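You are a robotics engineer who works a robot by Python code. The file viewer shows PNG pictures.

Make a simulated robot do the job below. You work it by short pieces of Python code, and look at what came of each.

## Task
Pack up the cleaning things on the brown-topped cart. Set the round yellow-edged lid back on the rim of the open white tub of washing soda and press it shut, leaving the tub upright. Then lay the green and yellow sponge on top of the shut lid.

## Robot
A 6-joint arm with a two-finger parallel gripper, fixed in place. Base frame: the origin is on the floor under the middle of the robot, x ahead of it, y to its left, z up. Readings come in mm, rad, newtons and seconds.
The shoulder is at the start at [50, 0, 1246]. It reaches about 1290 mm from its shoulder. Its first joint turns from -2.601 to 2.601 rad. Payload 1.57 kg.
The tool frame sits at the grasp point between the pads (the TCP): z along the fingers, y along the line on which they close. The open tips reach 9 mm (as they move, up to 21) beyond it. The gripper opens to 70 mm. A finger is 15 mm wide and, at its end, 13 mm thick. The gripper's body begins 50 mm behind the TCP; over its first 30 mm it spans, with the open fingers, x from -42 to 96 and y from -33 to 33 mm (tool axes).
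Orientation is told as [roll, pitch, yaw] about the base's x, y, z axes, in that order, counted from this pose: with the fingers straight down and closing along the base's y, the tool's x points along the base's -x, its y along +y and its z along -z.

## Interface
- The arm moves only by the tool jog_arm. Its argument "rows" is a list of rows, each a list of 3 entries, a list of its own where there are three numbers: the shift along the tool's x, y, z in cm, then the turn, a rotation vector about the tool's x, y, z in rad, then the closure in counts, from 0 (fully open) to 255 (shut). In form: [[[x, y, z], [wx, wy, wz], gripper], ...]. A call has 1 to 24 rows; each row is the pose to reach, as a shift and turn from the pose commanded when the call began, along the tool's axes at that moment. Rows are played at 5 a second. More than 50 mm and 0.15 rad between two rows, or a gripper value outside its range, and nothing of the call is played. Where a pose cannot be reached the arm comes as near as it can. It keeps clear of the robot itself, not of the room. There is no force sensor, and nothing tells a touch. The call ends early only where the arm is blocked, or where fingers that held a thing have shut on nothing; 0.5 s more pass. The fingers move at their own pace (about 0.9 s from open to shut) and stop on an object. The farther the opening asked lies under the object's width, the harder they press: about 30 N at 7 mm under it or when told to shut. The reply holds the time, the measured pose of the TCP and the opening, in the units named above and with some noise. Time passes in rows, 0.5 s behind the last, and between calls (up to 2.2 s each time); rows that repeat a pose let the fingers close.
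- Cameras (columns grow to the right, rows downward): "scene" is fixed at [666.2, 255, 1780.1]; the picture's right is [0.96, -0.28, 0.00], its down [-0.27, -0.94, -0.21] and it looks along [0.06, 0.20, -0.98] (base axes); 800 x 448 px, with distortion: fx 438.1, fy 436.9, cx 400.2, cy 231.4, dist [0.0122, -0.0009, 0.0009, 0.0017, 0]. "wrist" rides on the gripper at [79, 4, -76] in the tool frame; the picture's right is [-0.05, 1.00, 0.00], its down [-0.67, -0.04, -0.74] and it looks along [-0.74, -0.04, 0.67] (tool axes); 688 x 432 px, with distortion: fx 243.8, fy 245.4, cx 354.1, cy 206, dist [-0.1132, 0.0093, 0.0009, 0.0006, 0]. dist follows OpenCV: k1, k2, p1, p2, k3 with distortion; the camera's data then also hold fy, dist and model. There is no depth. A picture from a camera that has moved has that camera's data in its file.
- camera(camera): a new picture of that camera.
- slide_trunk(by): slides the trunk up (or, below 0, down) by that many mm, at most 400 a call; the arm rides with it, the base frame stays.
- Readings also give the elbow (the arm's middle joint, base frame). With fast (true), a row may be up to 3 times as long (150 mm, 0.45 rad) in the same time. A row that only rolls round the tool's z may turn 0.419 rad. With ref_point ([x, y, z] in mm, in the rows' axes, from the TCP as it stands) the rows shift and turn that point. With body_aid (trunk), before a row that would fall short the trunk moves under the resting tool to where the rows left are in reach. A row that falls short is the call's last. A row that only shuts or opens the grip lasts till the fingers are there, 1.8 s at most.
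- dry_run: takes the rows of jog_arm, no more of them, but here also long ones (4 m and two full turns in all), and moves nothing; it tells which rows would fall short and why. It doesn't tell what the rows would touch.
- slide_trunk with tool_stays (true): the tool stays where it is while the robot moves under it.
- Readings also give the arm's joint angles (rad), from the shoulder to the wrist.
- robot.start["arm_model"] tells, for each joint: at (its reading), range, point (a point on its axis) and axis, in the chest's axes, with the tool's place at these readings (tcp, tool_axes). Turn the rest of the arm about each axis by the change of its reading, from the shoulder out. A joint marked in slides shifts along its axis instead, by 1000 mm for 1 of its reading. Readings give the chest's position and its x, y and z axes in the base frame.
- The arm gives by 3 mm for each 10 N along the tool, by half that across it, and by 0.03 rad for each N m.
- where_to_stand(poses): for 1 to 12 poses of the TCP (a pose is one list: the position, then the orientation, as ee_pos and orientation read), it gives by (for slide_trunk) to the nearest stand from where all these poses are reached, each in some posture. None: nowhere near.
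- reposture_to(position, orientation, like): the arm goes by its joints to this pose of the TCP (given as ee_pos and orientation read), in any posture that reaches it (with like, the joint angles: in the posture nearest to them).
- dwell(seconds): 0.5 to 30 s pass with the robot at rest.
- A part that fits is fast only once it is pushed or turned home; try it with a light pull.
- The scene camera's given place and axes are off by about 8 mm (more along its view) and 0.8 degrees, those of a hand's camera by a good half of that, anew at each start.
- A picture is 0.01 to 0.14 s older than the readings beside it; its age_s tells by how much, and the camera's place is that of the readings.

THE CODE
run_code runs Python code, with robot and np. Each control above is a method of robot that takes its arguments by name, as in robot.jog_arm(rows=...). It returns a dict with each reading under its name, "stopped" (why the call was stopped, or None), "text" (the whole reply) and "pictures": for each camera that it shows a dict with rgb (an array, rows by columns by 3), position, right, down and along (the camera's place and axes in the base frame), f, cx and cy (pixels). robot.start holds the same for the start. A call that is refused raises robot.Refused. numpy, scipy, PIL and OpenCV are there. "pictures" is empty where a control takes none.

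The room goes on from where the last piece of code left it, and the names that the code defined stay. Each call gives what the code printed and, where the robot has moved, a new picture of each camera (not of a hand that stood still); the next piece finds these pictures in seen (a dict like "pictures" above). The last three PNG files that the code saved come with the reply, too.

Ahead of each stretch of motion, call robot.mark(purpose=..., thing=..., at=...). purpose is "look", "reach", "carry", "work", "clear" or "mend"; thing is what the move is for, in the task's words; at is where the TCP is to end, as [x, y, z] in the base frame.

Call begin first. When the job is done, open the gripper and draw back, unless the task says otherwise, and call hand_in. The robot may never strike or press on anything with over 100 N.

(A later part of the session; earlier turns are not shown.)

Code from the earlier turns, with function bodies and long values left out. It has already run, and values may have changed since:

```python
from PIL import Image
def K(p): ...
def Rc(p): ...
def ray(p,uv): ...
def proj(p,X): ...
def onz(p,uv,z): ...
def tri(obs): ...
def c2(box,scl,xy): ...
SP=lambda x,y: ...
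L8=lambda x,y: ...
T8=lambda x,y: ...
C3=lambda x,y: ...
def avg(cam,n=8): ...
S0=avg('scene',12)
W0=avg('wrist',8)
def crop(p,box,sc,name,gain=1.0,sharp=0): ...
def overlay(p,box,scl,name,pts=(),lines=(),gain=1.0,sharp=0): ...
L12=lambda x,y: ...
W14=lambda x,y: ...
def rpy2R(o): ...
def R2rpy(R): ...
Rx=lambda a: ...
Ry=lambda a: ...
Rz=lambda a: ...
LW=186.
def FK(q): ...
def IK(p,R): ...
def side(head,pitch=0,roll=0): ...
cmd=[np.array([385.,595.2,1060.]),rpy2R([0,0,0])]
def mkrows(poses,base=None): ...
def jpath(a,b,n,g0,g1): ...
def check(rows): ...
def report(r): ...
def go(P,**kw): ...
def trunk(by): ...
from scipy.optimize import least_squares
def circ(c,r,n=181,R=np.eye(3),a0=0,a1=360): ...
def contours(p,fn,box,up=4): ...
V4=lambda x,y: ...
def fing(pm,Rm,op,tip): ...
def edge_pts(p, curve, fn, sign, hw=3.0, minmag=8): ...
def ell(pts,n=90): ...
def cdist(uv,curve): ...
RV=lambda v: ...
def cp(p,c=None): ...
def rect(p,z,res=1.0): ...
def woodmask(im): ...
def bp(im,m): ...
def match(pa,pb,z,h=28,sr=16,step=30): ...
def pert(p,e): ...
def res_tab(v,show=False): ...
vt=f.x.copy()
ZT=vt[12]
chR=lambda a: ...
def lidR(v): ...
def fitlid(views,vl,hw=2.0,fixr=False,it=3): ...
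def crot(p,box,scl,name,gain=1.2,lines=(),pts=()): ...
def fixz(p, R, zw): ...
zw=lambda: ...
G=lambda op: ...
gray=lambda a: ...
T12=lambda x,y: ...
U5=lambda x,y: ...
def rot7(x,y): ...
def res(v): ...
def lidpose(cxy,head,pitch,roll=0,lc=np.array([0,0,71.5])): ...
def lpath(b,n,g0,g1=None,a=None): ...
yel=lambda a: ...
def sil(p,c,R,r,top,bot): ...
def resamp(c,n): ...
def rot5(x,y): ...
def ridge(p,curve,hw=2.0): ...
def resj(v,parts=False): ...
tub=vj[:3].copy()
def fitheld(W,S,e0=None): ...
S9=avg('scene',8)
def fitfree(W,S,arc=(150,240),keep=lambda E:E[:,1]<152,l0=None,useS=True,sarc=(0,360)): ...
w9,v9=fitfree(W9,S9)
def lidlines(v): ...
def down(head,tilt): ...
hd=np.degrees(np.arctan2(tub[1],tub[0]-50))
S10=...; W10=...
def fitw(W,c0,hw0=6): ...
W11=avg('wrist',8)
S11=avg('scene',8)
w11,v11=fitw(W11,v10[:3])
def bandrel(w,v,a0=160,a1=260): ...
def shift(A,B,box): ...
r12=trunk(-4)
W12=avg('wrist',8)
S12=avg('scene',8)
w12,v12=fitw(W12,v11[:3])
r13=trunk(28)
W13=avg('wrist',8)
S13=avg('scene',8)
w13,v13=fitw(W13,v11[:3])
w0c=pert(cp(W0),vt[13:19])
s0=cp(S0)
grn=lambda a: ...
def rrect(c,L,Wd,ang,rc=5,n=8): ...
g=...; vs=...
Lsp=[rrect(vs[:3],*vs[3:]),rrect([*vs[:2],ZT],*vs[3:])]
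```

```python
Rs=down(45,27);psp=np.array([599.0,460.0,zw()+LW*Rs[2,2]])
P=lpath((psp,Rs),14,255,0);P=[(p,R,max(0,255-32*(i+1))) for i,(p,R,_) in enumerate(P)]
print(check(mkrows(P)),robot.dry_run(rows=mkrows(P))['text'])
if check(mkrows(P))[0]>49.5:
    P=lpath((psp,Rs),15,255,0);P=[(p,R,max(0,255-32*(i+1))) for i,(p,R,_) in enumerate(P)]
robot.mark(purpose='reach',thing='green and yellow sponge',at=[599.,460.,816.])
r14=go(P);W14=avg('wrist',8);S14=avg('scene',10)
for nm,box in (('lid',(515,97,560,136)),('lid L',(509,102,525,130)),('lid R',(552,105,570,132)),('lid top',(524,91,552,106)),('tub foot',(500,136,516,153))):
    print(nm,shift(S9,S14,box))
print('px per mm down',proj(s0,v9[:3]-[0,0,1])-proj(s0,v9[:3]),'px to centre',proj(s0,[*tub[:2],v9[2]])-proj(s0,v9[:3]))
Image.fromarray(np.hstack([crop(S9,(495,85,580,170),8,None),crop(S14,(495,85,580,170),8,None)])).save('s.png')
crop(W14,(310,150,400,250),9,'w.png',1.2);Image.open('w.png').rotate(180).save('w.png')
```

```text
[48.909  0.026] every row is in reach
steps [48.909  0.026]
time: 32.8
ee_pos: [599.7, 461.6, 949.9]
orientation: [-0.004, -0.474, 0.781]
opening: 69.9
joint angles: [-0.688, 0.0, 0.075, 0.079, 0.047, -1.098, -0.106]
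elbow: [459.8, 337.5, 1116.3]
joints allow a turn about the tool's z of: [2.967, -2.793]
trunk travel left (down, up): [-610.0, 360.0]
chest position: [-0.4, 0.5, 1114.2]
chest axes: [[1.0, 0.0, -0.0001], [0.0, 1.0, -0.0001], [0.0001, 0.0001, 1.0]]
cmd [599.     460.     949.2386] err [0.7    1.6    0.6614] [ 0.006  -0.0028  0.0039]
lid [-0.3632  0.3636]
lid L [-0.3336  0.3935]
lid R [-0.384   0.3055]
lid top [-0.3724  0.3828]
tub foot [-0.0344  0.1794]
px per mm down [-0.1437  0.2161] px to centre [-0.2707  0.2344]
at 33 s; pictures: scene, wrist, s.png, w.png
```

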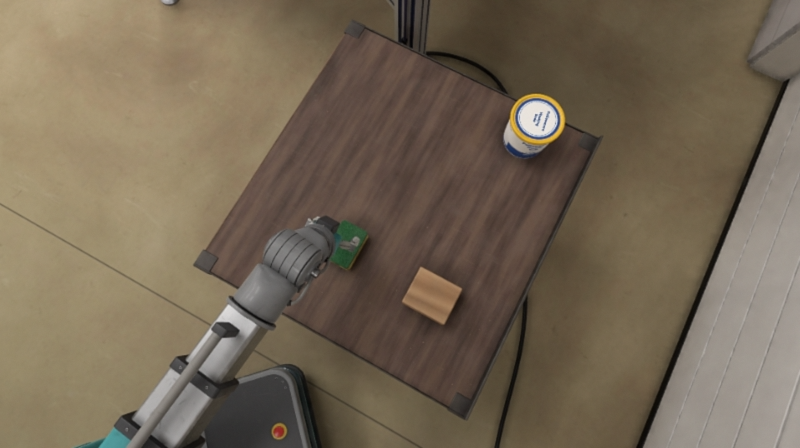

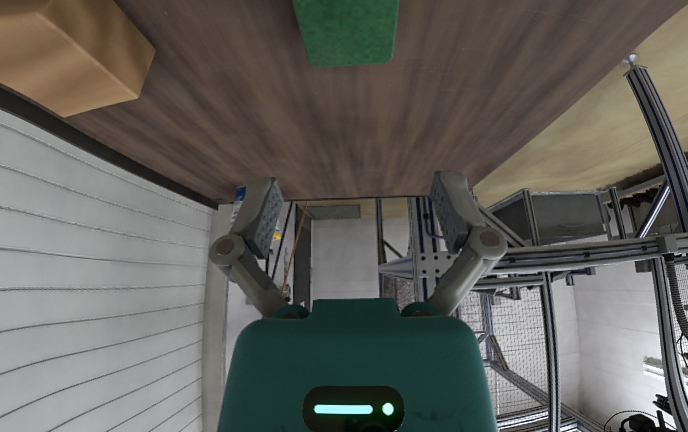

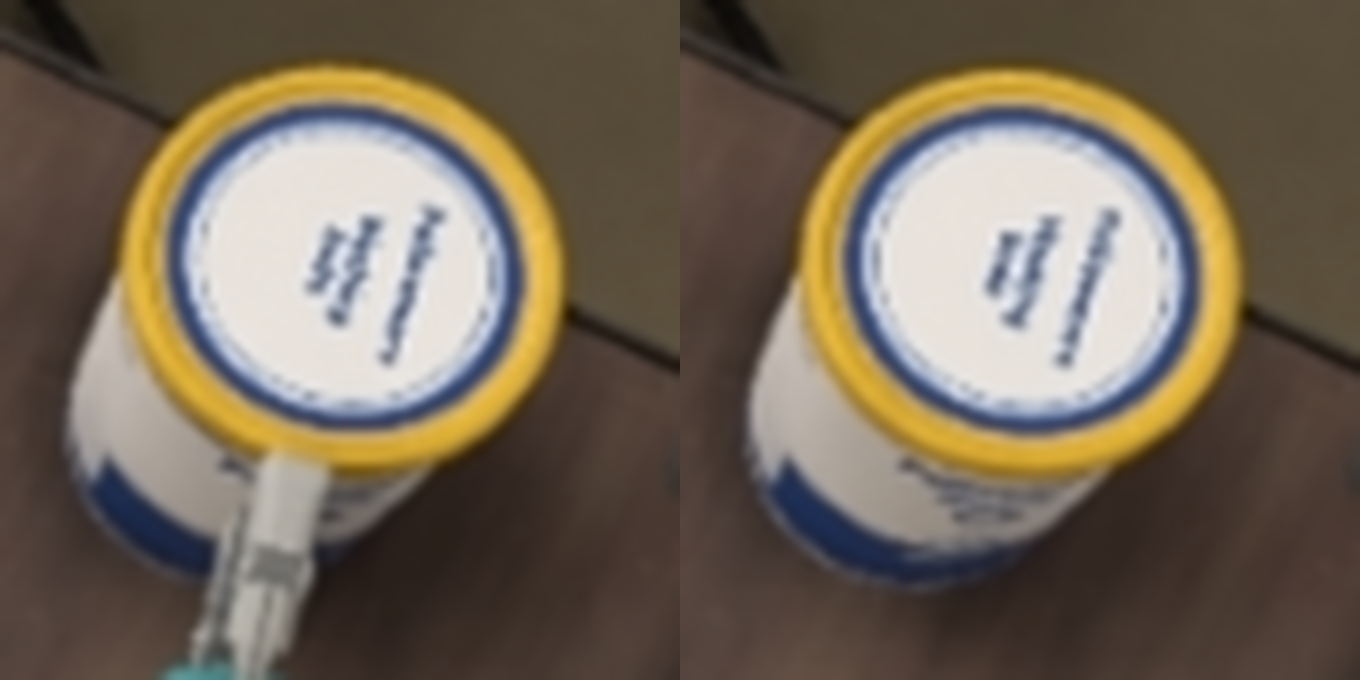

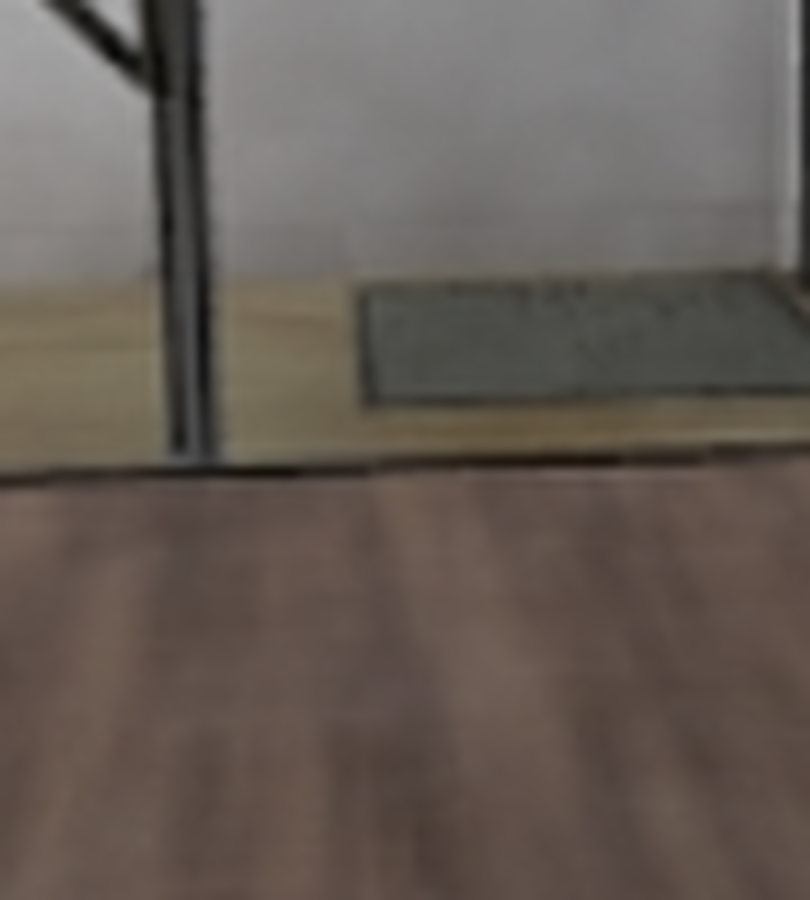

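```python
r15=trunk(-99);W15=avg('wrist',8)
pm=np.array(r15['ee_pos']);Rm=rpy2R(r15['orientation'])
overlay(cp(W15),(200,10,520,280),4,'w.png',lines=Lsp+fing(pm,Rm,69.8,9),gain=1.4)
```

```text
time: 34.5
ee_pos: [600.2, 461.8, 850.9]
orientation: [-0.002, -0.474, 0.781]
opening: 69.9
joint angles: [-0.688, 0.0, 0.075, 0.079, 0.049, -1.1, -0.106]
elbow: [461.8, 336.6, 1017.5]
trunk travel left (down, up): [-511.0, 459.0]
chest position: [-0.5, 0.4, 1015.7]
chest axes: [[1.0, 0.0, 0.0], [0.0, 1.0, 0.0], [0.0, 0.0, 1.0]]
cmd [599.     460.     850.2386] err [1.2    1.8    0.6614] [ 0.004  -0.0028  0.0039]
at 34 s; pictures: scene, wrist, w.png
```

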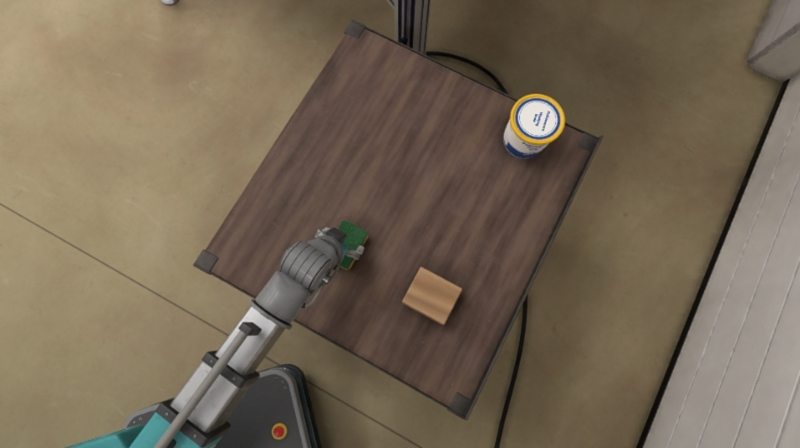

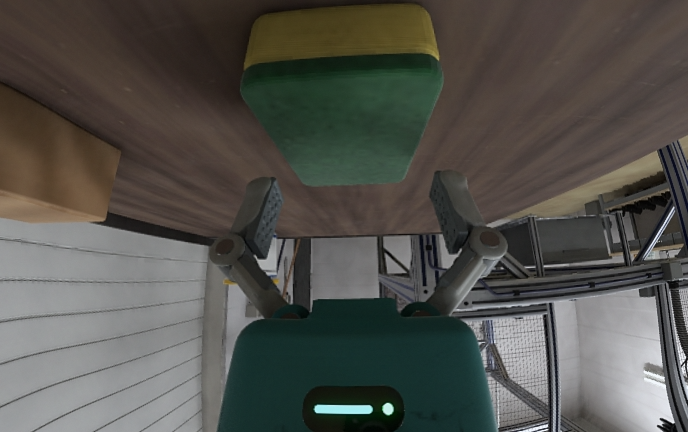

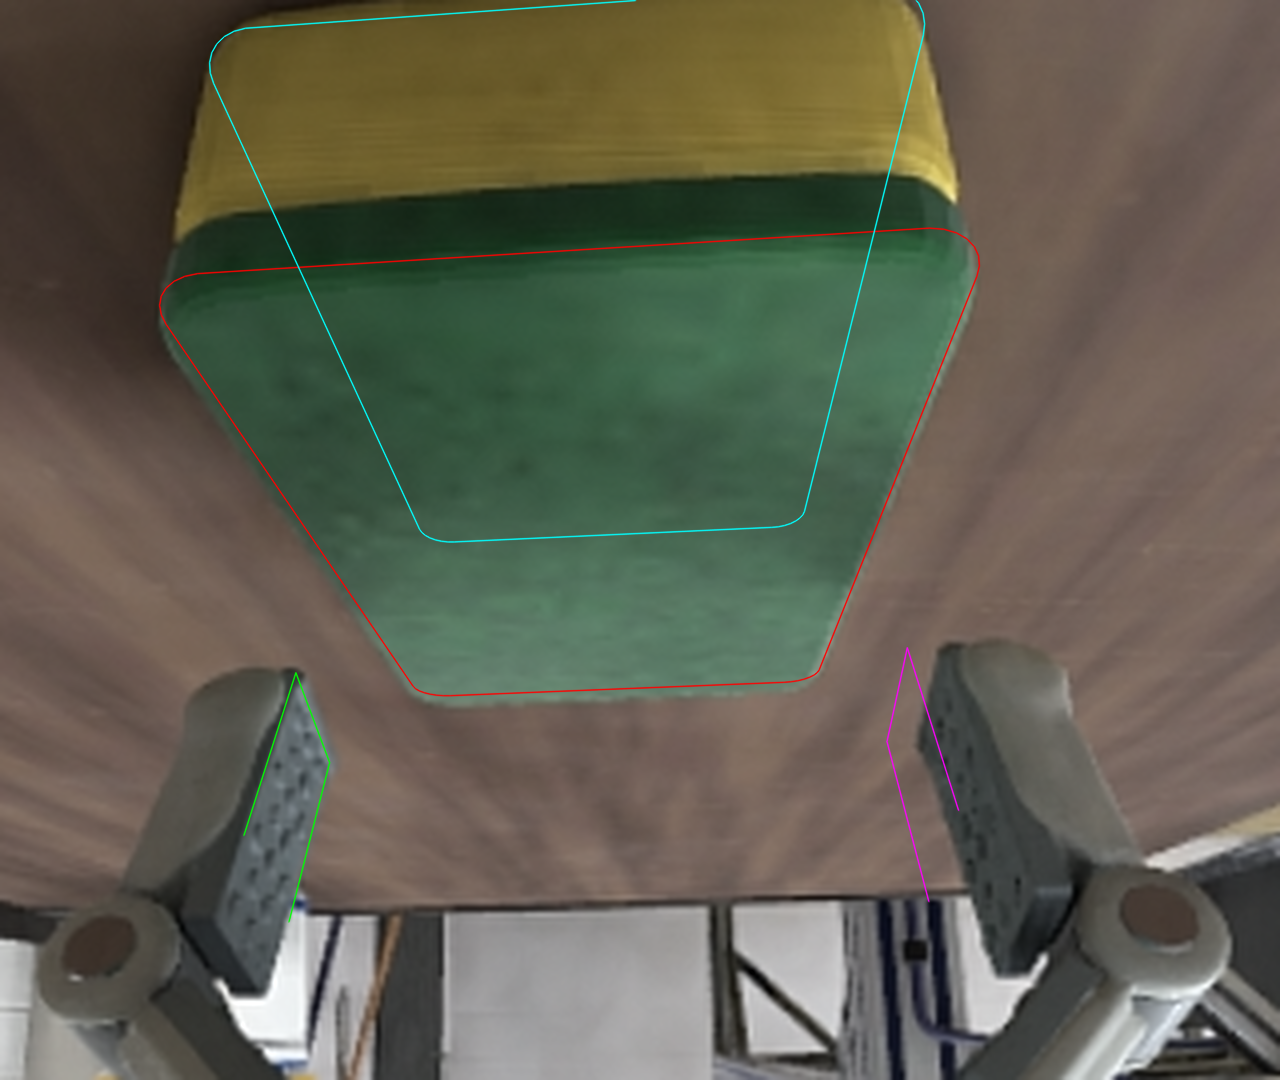

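```python
r=go([(cmd[0]-1.9*cmd[1][:,1],cmd[1],0)])
W16=avg('wrist',4)
print('picture shift',shift(W15,W16,(240,95,300,150)),shift(W15,W16,(400,90,450,150)))
overlay(cp(W16),(200,10,520,280),4,'w.png',lines=Lsp+fing(np.array(r['ee_pos']),rpy2R(r['orientation']),69.8,9),gain=1.4)
def sides(W,row):
    a=grn(W['flt'])[row-1:row+2].mean(0);i=np.where(a[200:500]>2)[0]+200;return i.min(),i.max(),(i.min()+i.max())/2
d=np.mean([sides(W16,k)[2]-sides(W15,k)[2] for k in (120,130,140,150,160)]);print(d,[sides(W16,k) for k in (120,140,160)])
if 1.8<d<6.2:
    r17=trunk(-34);W17=avg('wrist',4)
    crop(W17,(180,80,540,300),4,'w1.png',1.4)
```

```text
steps [1.9 0. ]
time: 34.8
ee_pos: [599.6, 460.8, 849.5]
orientation: [-0.002, -0.472, 0.781]
opening: 69.9
joint angles: [-0.686, 0.0, 0.075, 0.079, 0.049, -1.1, -0.108]
elbow: [459.5, 338.8, 1015.3]
joints allow a turn about the tool's z of: [2.967, -2.793]
trunk travel left (down, up): [-511.0, 459.0]
chest position: [-0.5, 0.4, 1015.8]
chest axes: [[1.0, 0.0, -0.0001], [0.0, 1.0, 0.0], [0.0001, 0.0, 1.0]]
cmd [600.3435 458.6565 850.2386] err [-0.7435  2.1435 -0.7386] [ 0.004  -0.0008  0.0039]
picture shift [ 3.7127 -0.269 ] [3.5026 0.2784]
3.3 [(np.int64(262), np.int64(431), np.float64(346.5)), (np.int64(276), np.int64(422), np.float64(349.0)), (np.int64(289), np.int64(414), np.float64(351.5))]
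time: 35.7
ee_pos: [600.2, 461.1, 815.5]
orientation: [-0.002, -0.474, 0.781]
opening: 69.9
joint angles: [-0.686, 0.0, 0.075, 0.079, 0.049, -1.098, -0.108]
elbow: [465.2, 334.7, 980.4]
trunk travel left (down, up): [-477.0, 493.0]
chest position: [0.7, -0.4, 980.8]
chest axes: [[1.0, 0.0, -0.0001], [0.0, 1.0, -0.0001], [0.0001, 0.0001, 1.0]]
cmd [600.3435 458.6565 816.2386] err [-0.1435  2.4435 -0.7386] [ 0.004  -0.0028  0.0039]
at 36 s; pictures: scene, wrist, w.png, w1.png
```

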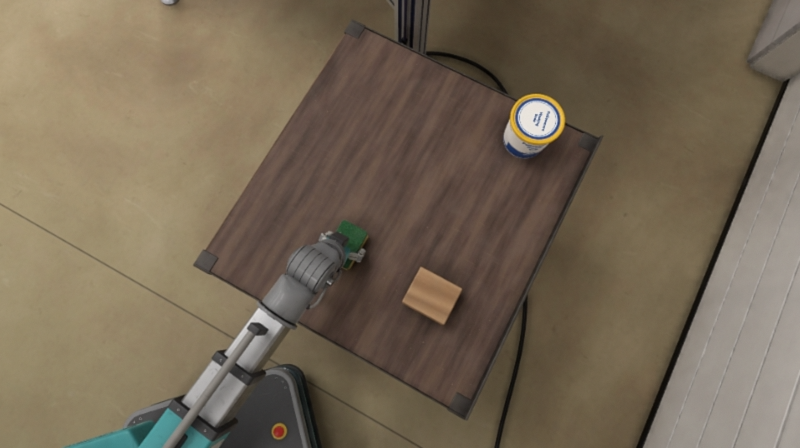

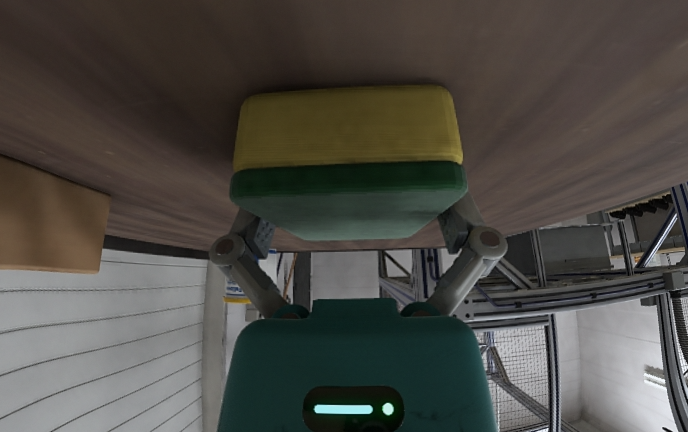

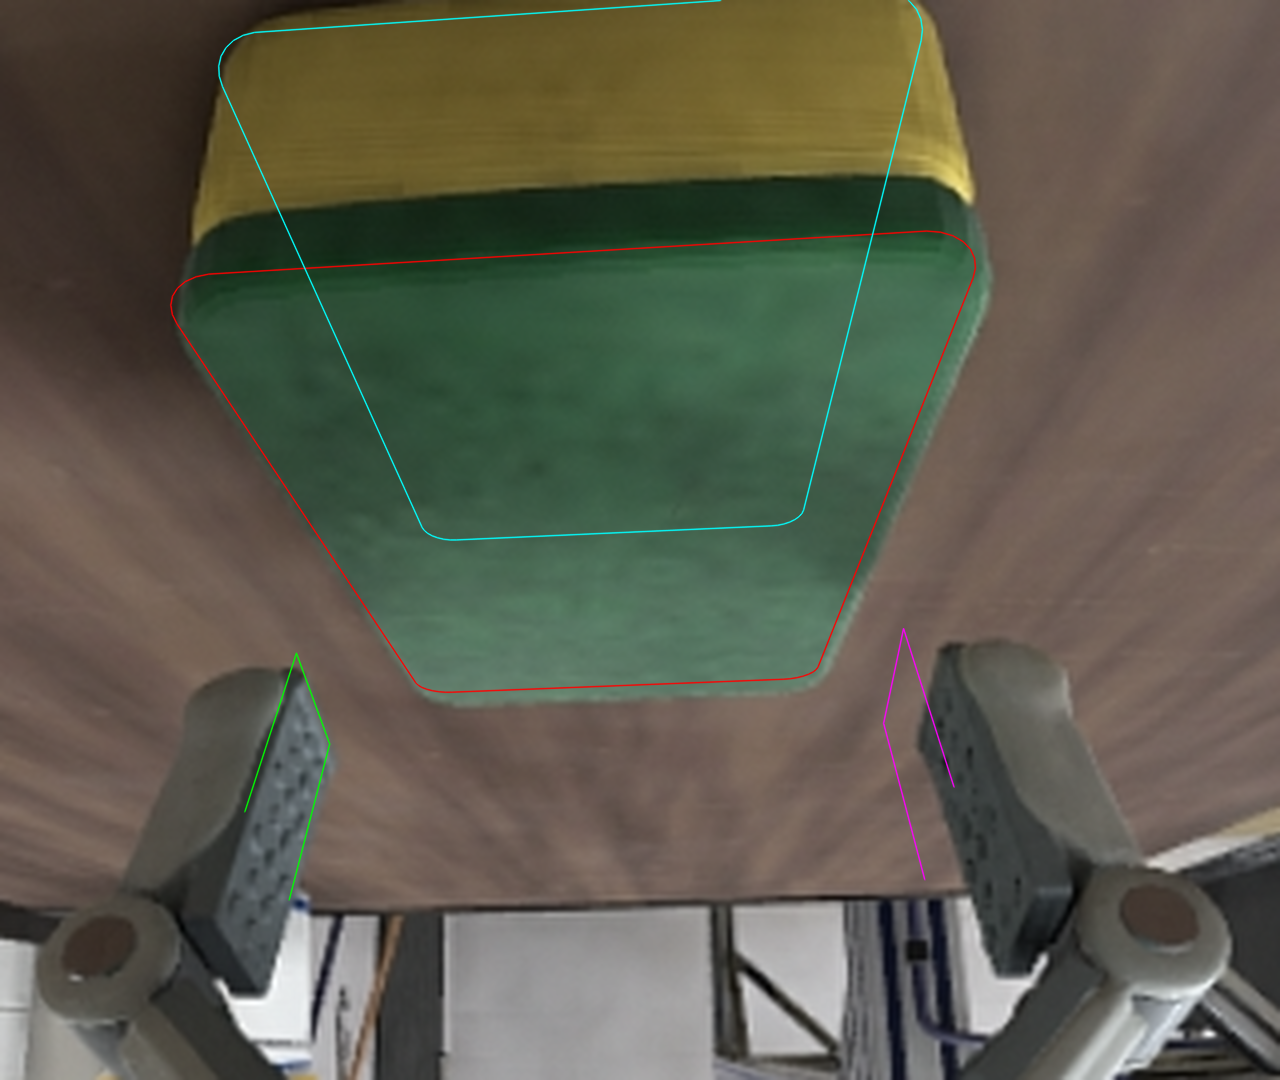

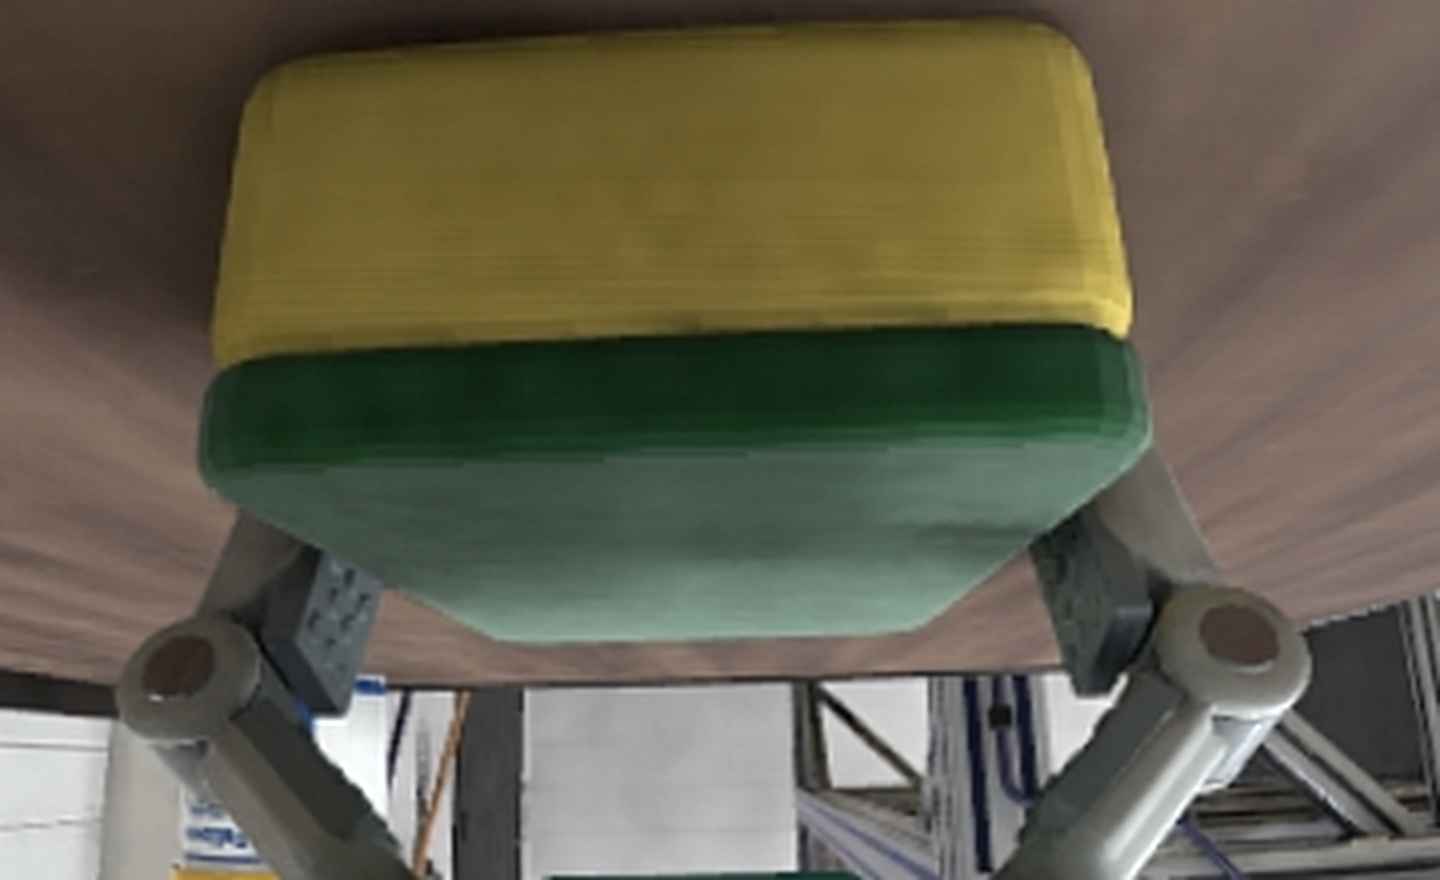

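```python
gs=41
r18=go([(cmd[0],cmd[1],gs)]);W18=avg('wrist',3)
if r18['opening']>59.3:
    robot.mark(purpose='carry',thing='green and yellow sponge',at=[float(tub[0]),float(tub[1]),925.])
    r19=trunk(131);W19=avg('wrist',3);print(shift(W18,W19,(260,150,440,200)))
```

```text
steps [0 0]
time: 36.5
ee_pos: [600.0, 460.2, 815.5]
orientation: [-0.002, -0.477, 0.783]
opening: 58.3
joint angles: [-0.686, 0.0, 0.075, 0.079, 0.049, -1.096, -0.11]
elbow: [462.3, 337.1, 982.0]
joints allow a turn about the tool's z of: [2.967, -2.793]
trunk travel left (down, up): [-477.0, 493.0]
chest position: [-0.1, -0.0, 981.7]
chest axes: [[1.0, 0.0, 0.0002], [0.0, 1.0, 0.0001], [-0.0002, -0.0001, 1.0]]
cmd [600.3435 458.6565 816.2386] err [-0.3435  1.5435 -0.7386] [ 0.0031 -0.0058  0.0021]
at 36 s; pictures: scene, wrist
```

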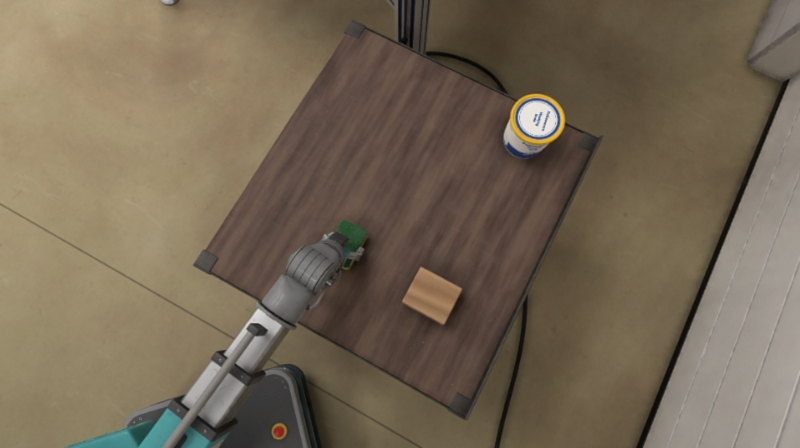

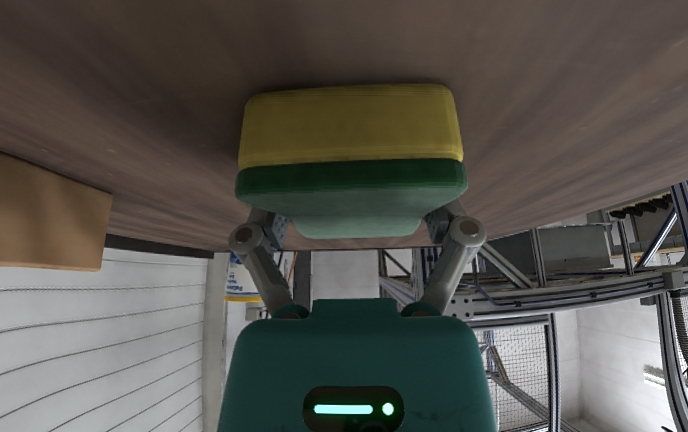

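```python
robot.mark(purpose='carry',thing='green and yellow sponge',at=[float(tub[0]),float(tub[1]),926.])
r19=trunk(133);W19=avg('wrist',3);print(shift(W18,W19,(260,150,440,200)))
Image.fromarray(np.vstack([crop(W18,(180,70,540,280),3,None,1.4),crop(W19,(180,70,540,280),3,None,1.4)])).save('w.png')
```

```text
time: 38.3
ee_pos: [601.4, 459.3, 948.8]
orientation: [-0.001, -0.474, 0.783]
opening: 57.7
joint angles: [-0.684, 0.0, 0.075, 0.079, 0.049, -1.1, -0.11]
elbow: [462.7, 337.0, 1114.1]
trunk travel left (down, up): [-610.0, 360.0]
chest position: [-0.3, -0.5, 1114.7]
chest axes: [[1.0, 0.0, 0.0], [0.0, 1.0, 0.0001], [0.0, -0.0001, 1.0]]
cmd [600.3435 458.6565 949.2386] err [ 1.0565  0.6435 -0.4386] [ 0.0021 -0.0028  0.0021]
[ -7.5616 -13.5278]
at 38 s; pictures: scene, wrist, w.png
```

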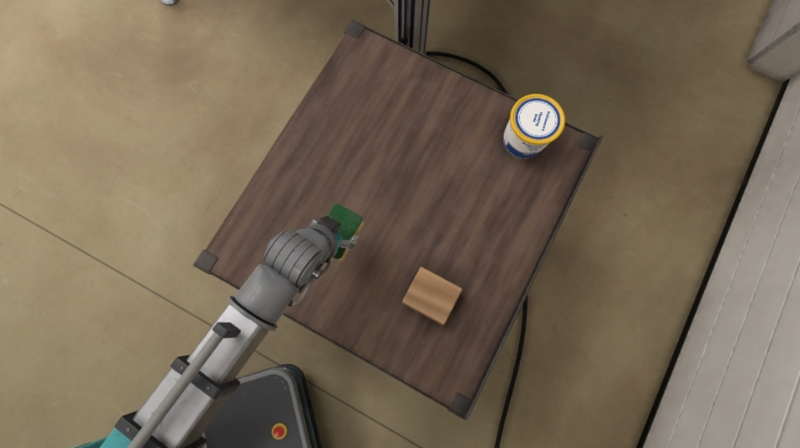

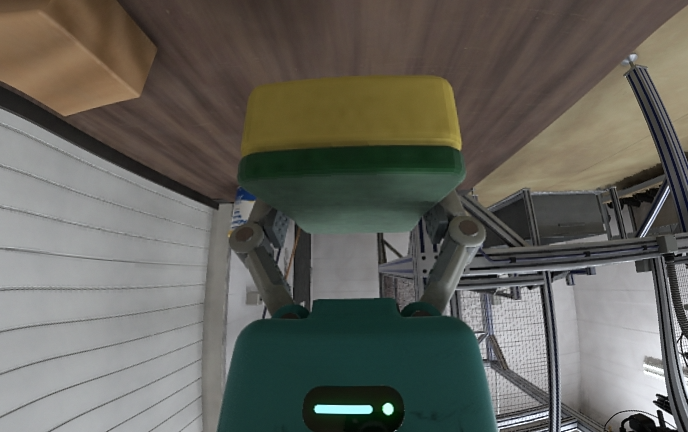

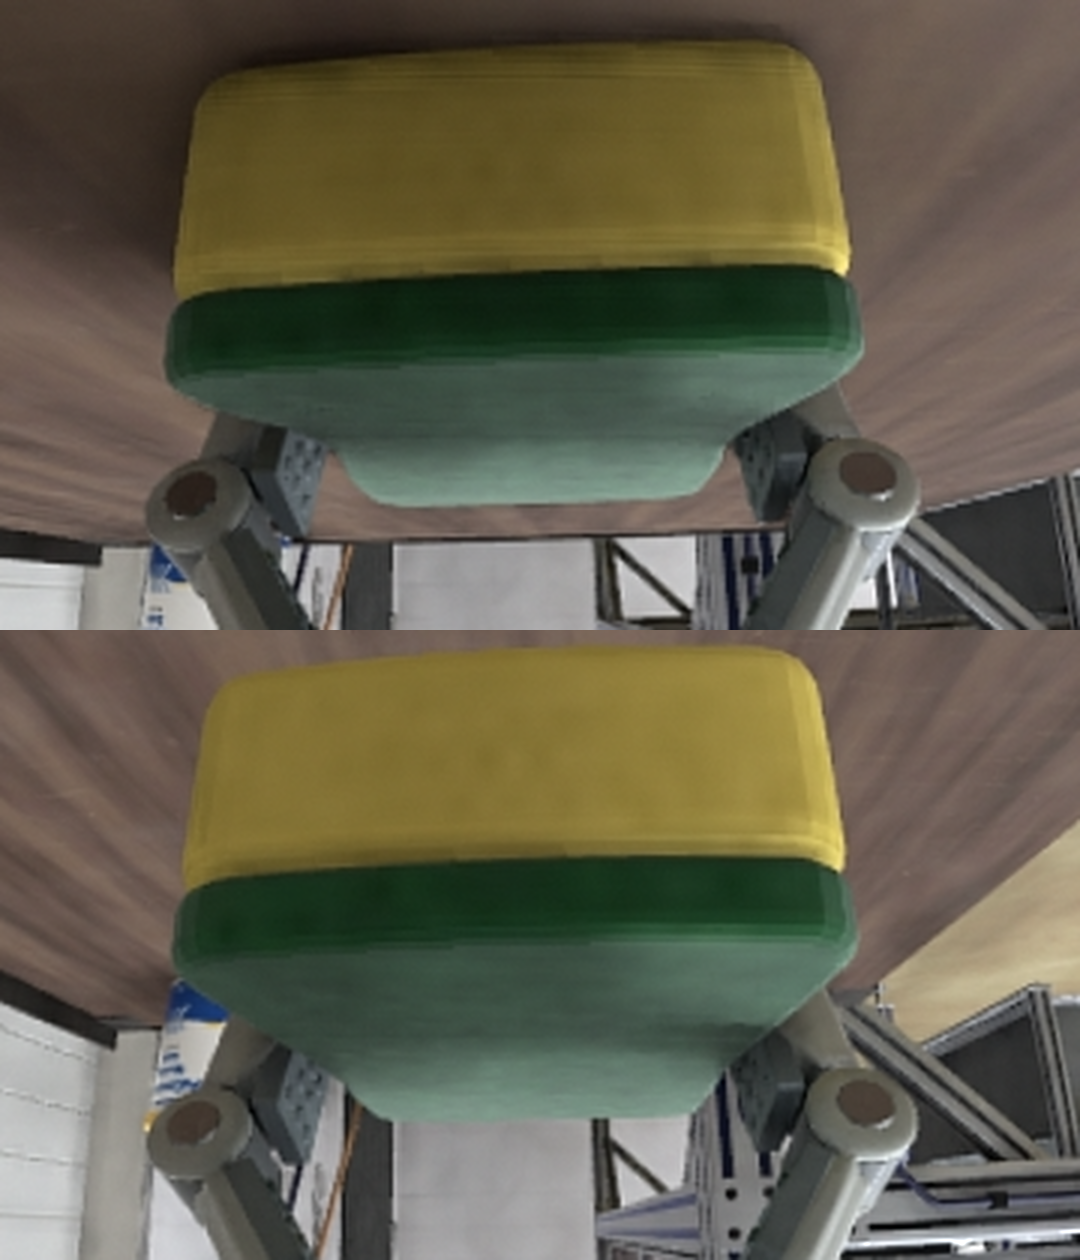

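```python
Rq=down(hd,27);pq=np.array([tub[0]-1,tub[1]-0.6,zw()+LW*Rq[2,2]])
P=lpath((pq,Rq),18,gs);d=robot.dry_run(rows=mkrows(P))['text'];print(d)
if d.startswith('every row'):
    r20=go(P);W20=avg('wrist',6);S20=avg('scene',4)
    crop(W20,(180,0,540,280),4,'w.png',1.4);crop(S20,(490,60,600,170),8,'s.png')
```

```text
every row is in reach
steps [38.009  0.02 ]
time: 42.4
ee_pos: [1074.3, 591.5, 948.6]
orientation: [0.002, -0.475, 0.525]
opening: 57.7
joint angles: [-0.524, 0.0, 0.307, 0.311, 0.003, -1.096, -0.002]
elbow: [914.7, 496.0, 1114.4]
joints allow a turn about the tool's z of: [2.967, -2.967]
trunk travel left (down, up): [-610.0, 360.0]
chest position: [-0.5, -0.8, 1114.4]
chest axes: [[1.0, 0.0, -0.0001], [0.0, 1.0, 0.0], [0.0001, 0.0, 1.0]]
cmd [1072.7387  590.3685  949.2386] err [ 1.5613  1.1315 -0.6386] [-0.0027 -0.0038 -0.0013]
at 42 s; pictures: scene, wrist, w.png, s.png
```

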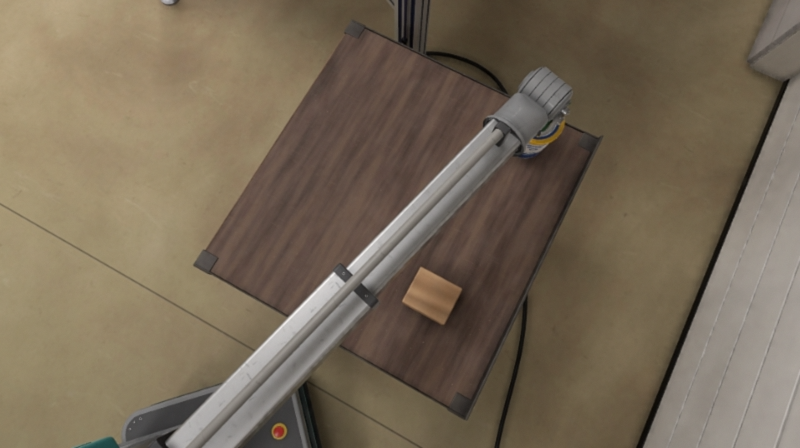

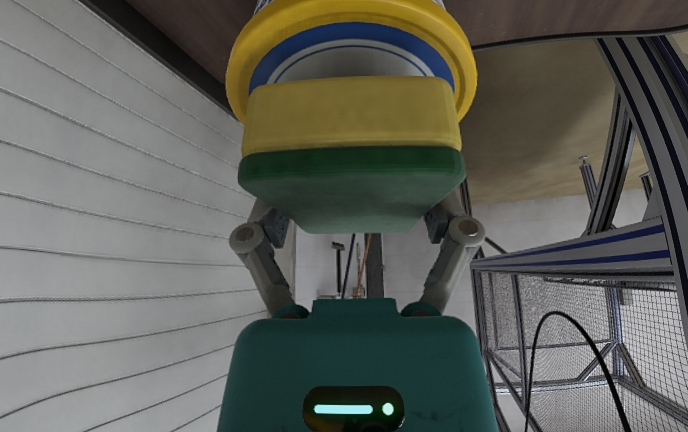

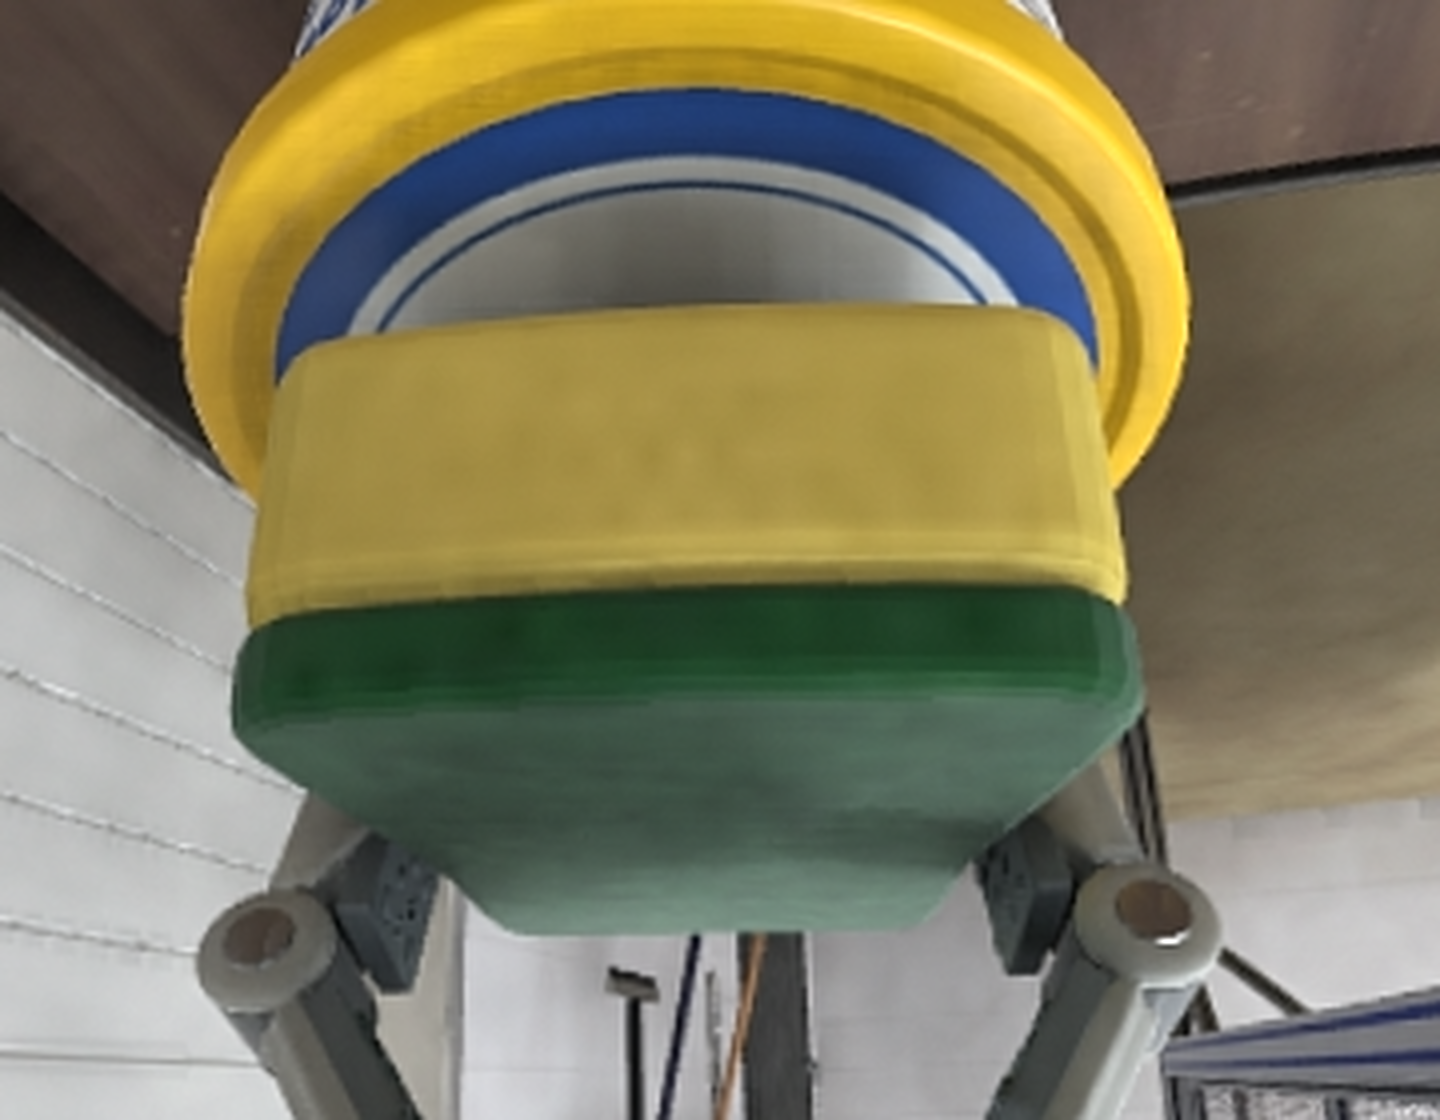

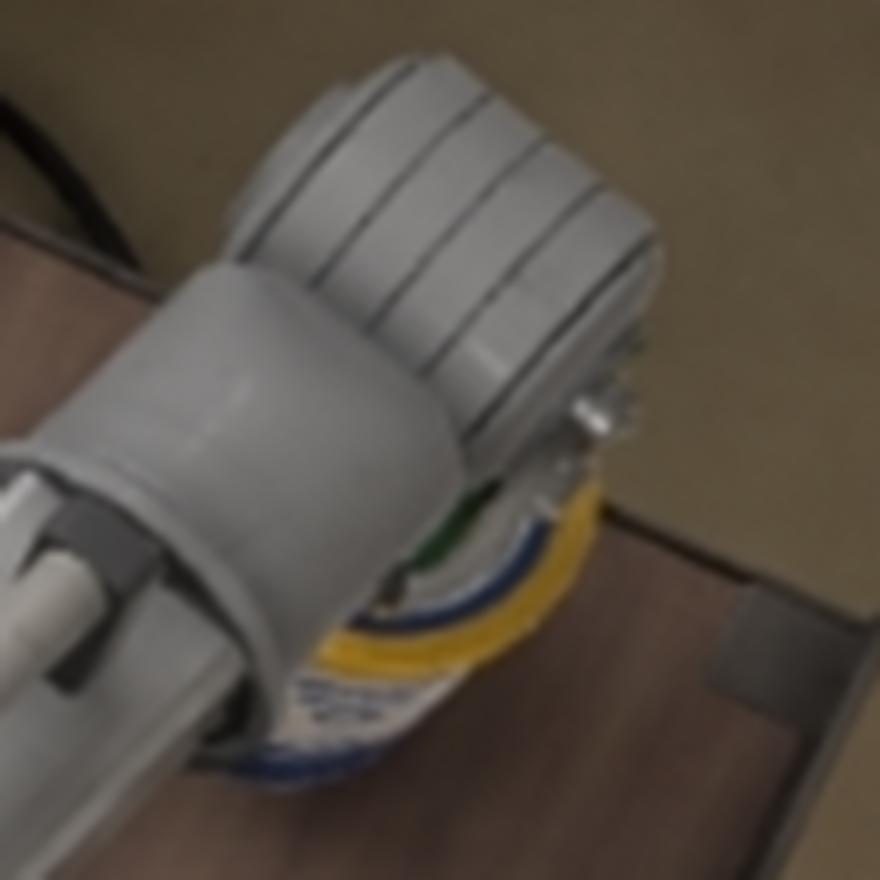

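```python
r21=trunk(-22)
if r21['stopped'] is None:
    robot.mark(purpose='clear',thing='green and yellow sponge',at=[float(cmd[0][0]),float(cmd[0][1]),float(cmd[0][2]+70)])
    r22=go([(cmd[0],cmd[1],0)]);W22=avg('wrist',8)
    crop(W22,(180,0,540,280),4,'w.png',1.4)
    Image.fromarray(np.vstack([crop(W11,(240,5,480,100),6,None,1.5),crop(W22,(240,5,480,100),6,None,1.5)])).save('w1.png')
    for nm,W in (('pressed',W11),('pressed2',W12),('now',W22)):
        a=W['flt'][:70,350:362].mean(1);db=np.diff(a[:,2]);dr=np.diff(a[:,0]);i=db.argmin();j=i+2+dr[i+2:i+16].argmax()
        cen=lambda d,k:(abs(d[k-1:k+2])*np.arange(k-1,k+2)).sum()/abs(d[k-1:k+2]).sum()
        print(nm,'band edge to skirt edge px',round(cen(db,i),2),round(cen(dr,j)-cen(db,i),2))
```

```text
time: 43.2
ee_pos: [1073.2, 591.2, 926.6]
orientation: [0.002, -0.477, 0.526]
opening: 58.4
joint angles: [-0.524, 0.0, 0.307, 0.309, 0.003, -1.094, -0.002]
elbow: [913.0, 498.8, 1090.9]
trunk travel left (down, up): [-588.0, 382.0]
chest position: [1.2, -0.0, 1091.2]
chest axes: [[1.0, 0.0, 0.0001], [0.0, 1.0, 0.0001], [-0.0001, -0.0001, 1.0]]
cmd [1072.7387  590.3685  927.2386] err [ 0.4613  0.8315 -0.6386] [-0.0031 -0.0058 -0.0022]
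steps [0 0]
time: 43.8
ee_pos: [1073.0, 590.0, 925.9]
orientation: [-0.003, -0.472, 0.527]
opening: 70.0
joint angles: [-0.524, 0.0, 0.307, 0.311, -0.003, -1.1, 0.0]
elbow: [914.3, 499.6, 1095.5]
joints allow a turn about the tool's z of: [2.967, -2.967]
trunk travel left (down, up): [-588.0, 382.0]
chest position: [1.4, 0.1, 1091.2]
chest axes: [[1.0, 0.0, -0.0001], [0.0, 1.0, 0.0], [0.0001, 0.0, 1.0]]
cmd [1072.7387  590.3685  927.2386] err [ 0.2613 -0.3685 -1.3386] [ 0.0014 -0.0008 -0.0031]
pressed band edge to skirt edge px 28.93 6.04
pressed2 band edge to skirt edge px 30.89 6.52
now band edge to skirt edge px 20.83 6.09
at 44 s; pictures: scene, wrist, w.png, w1.png
```

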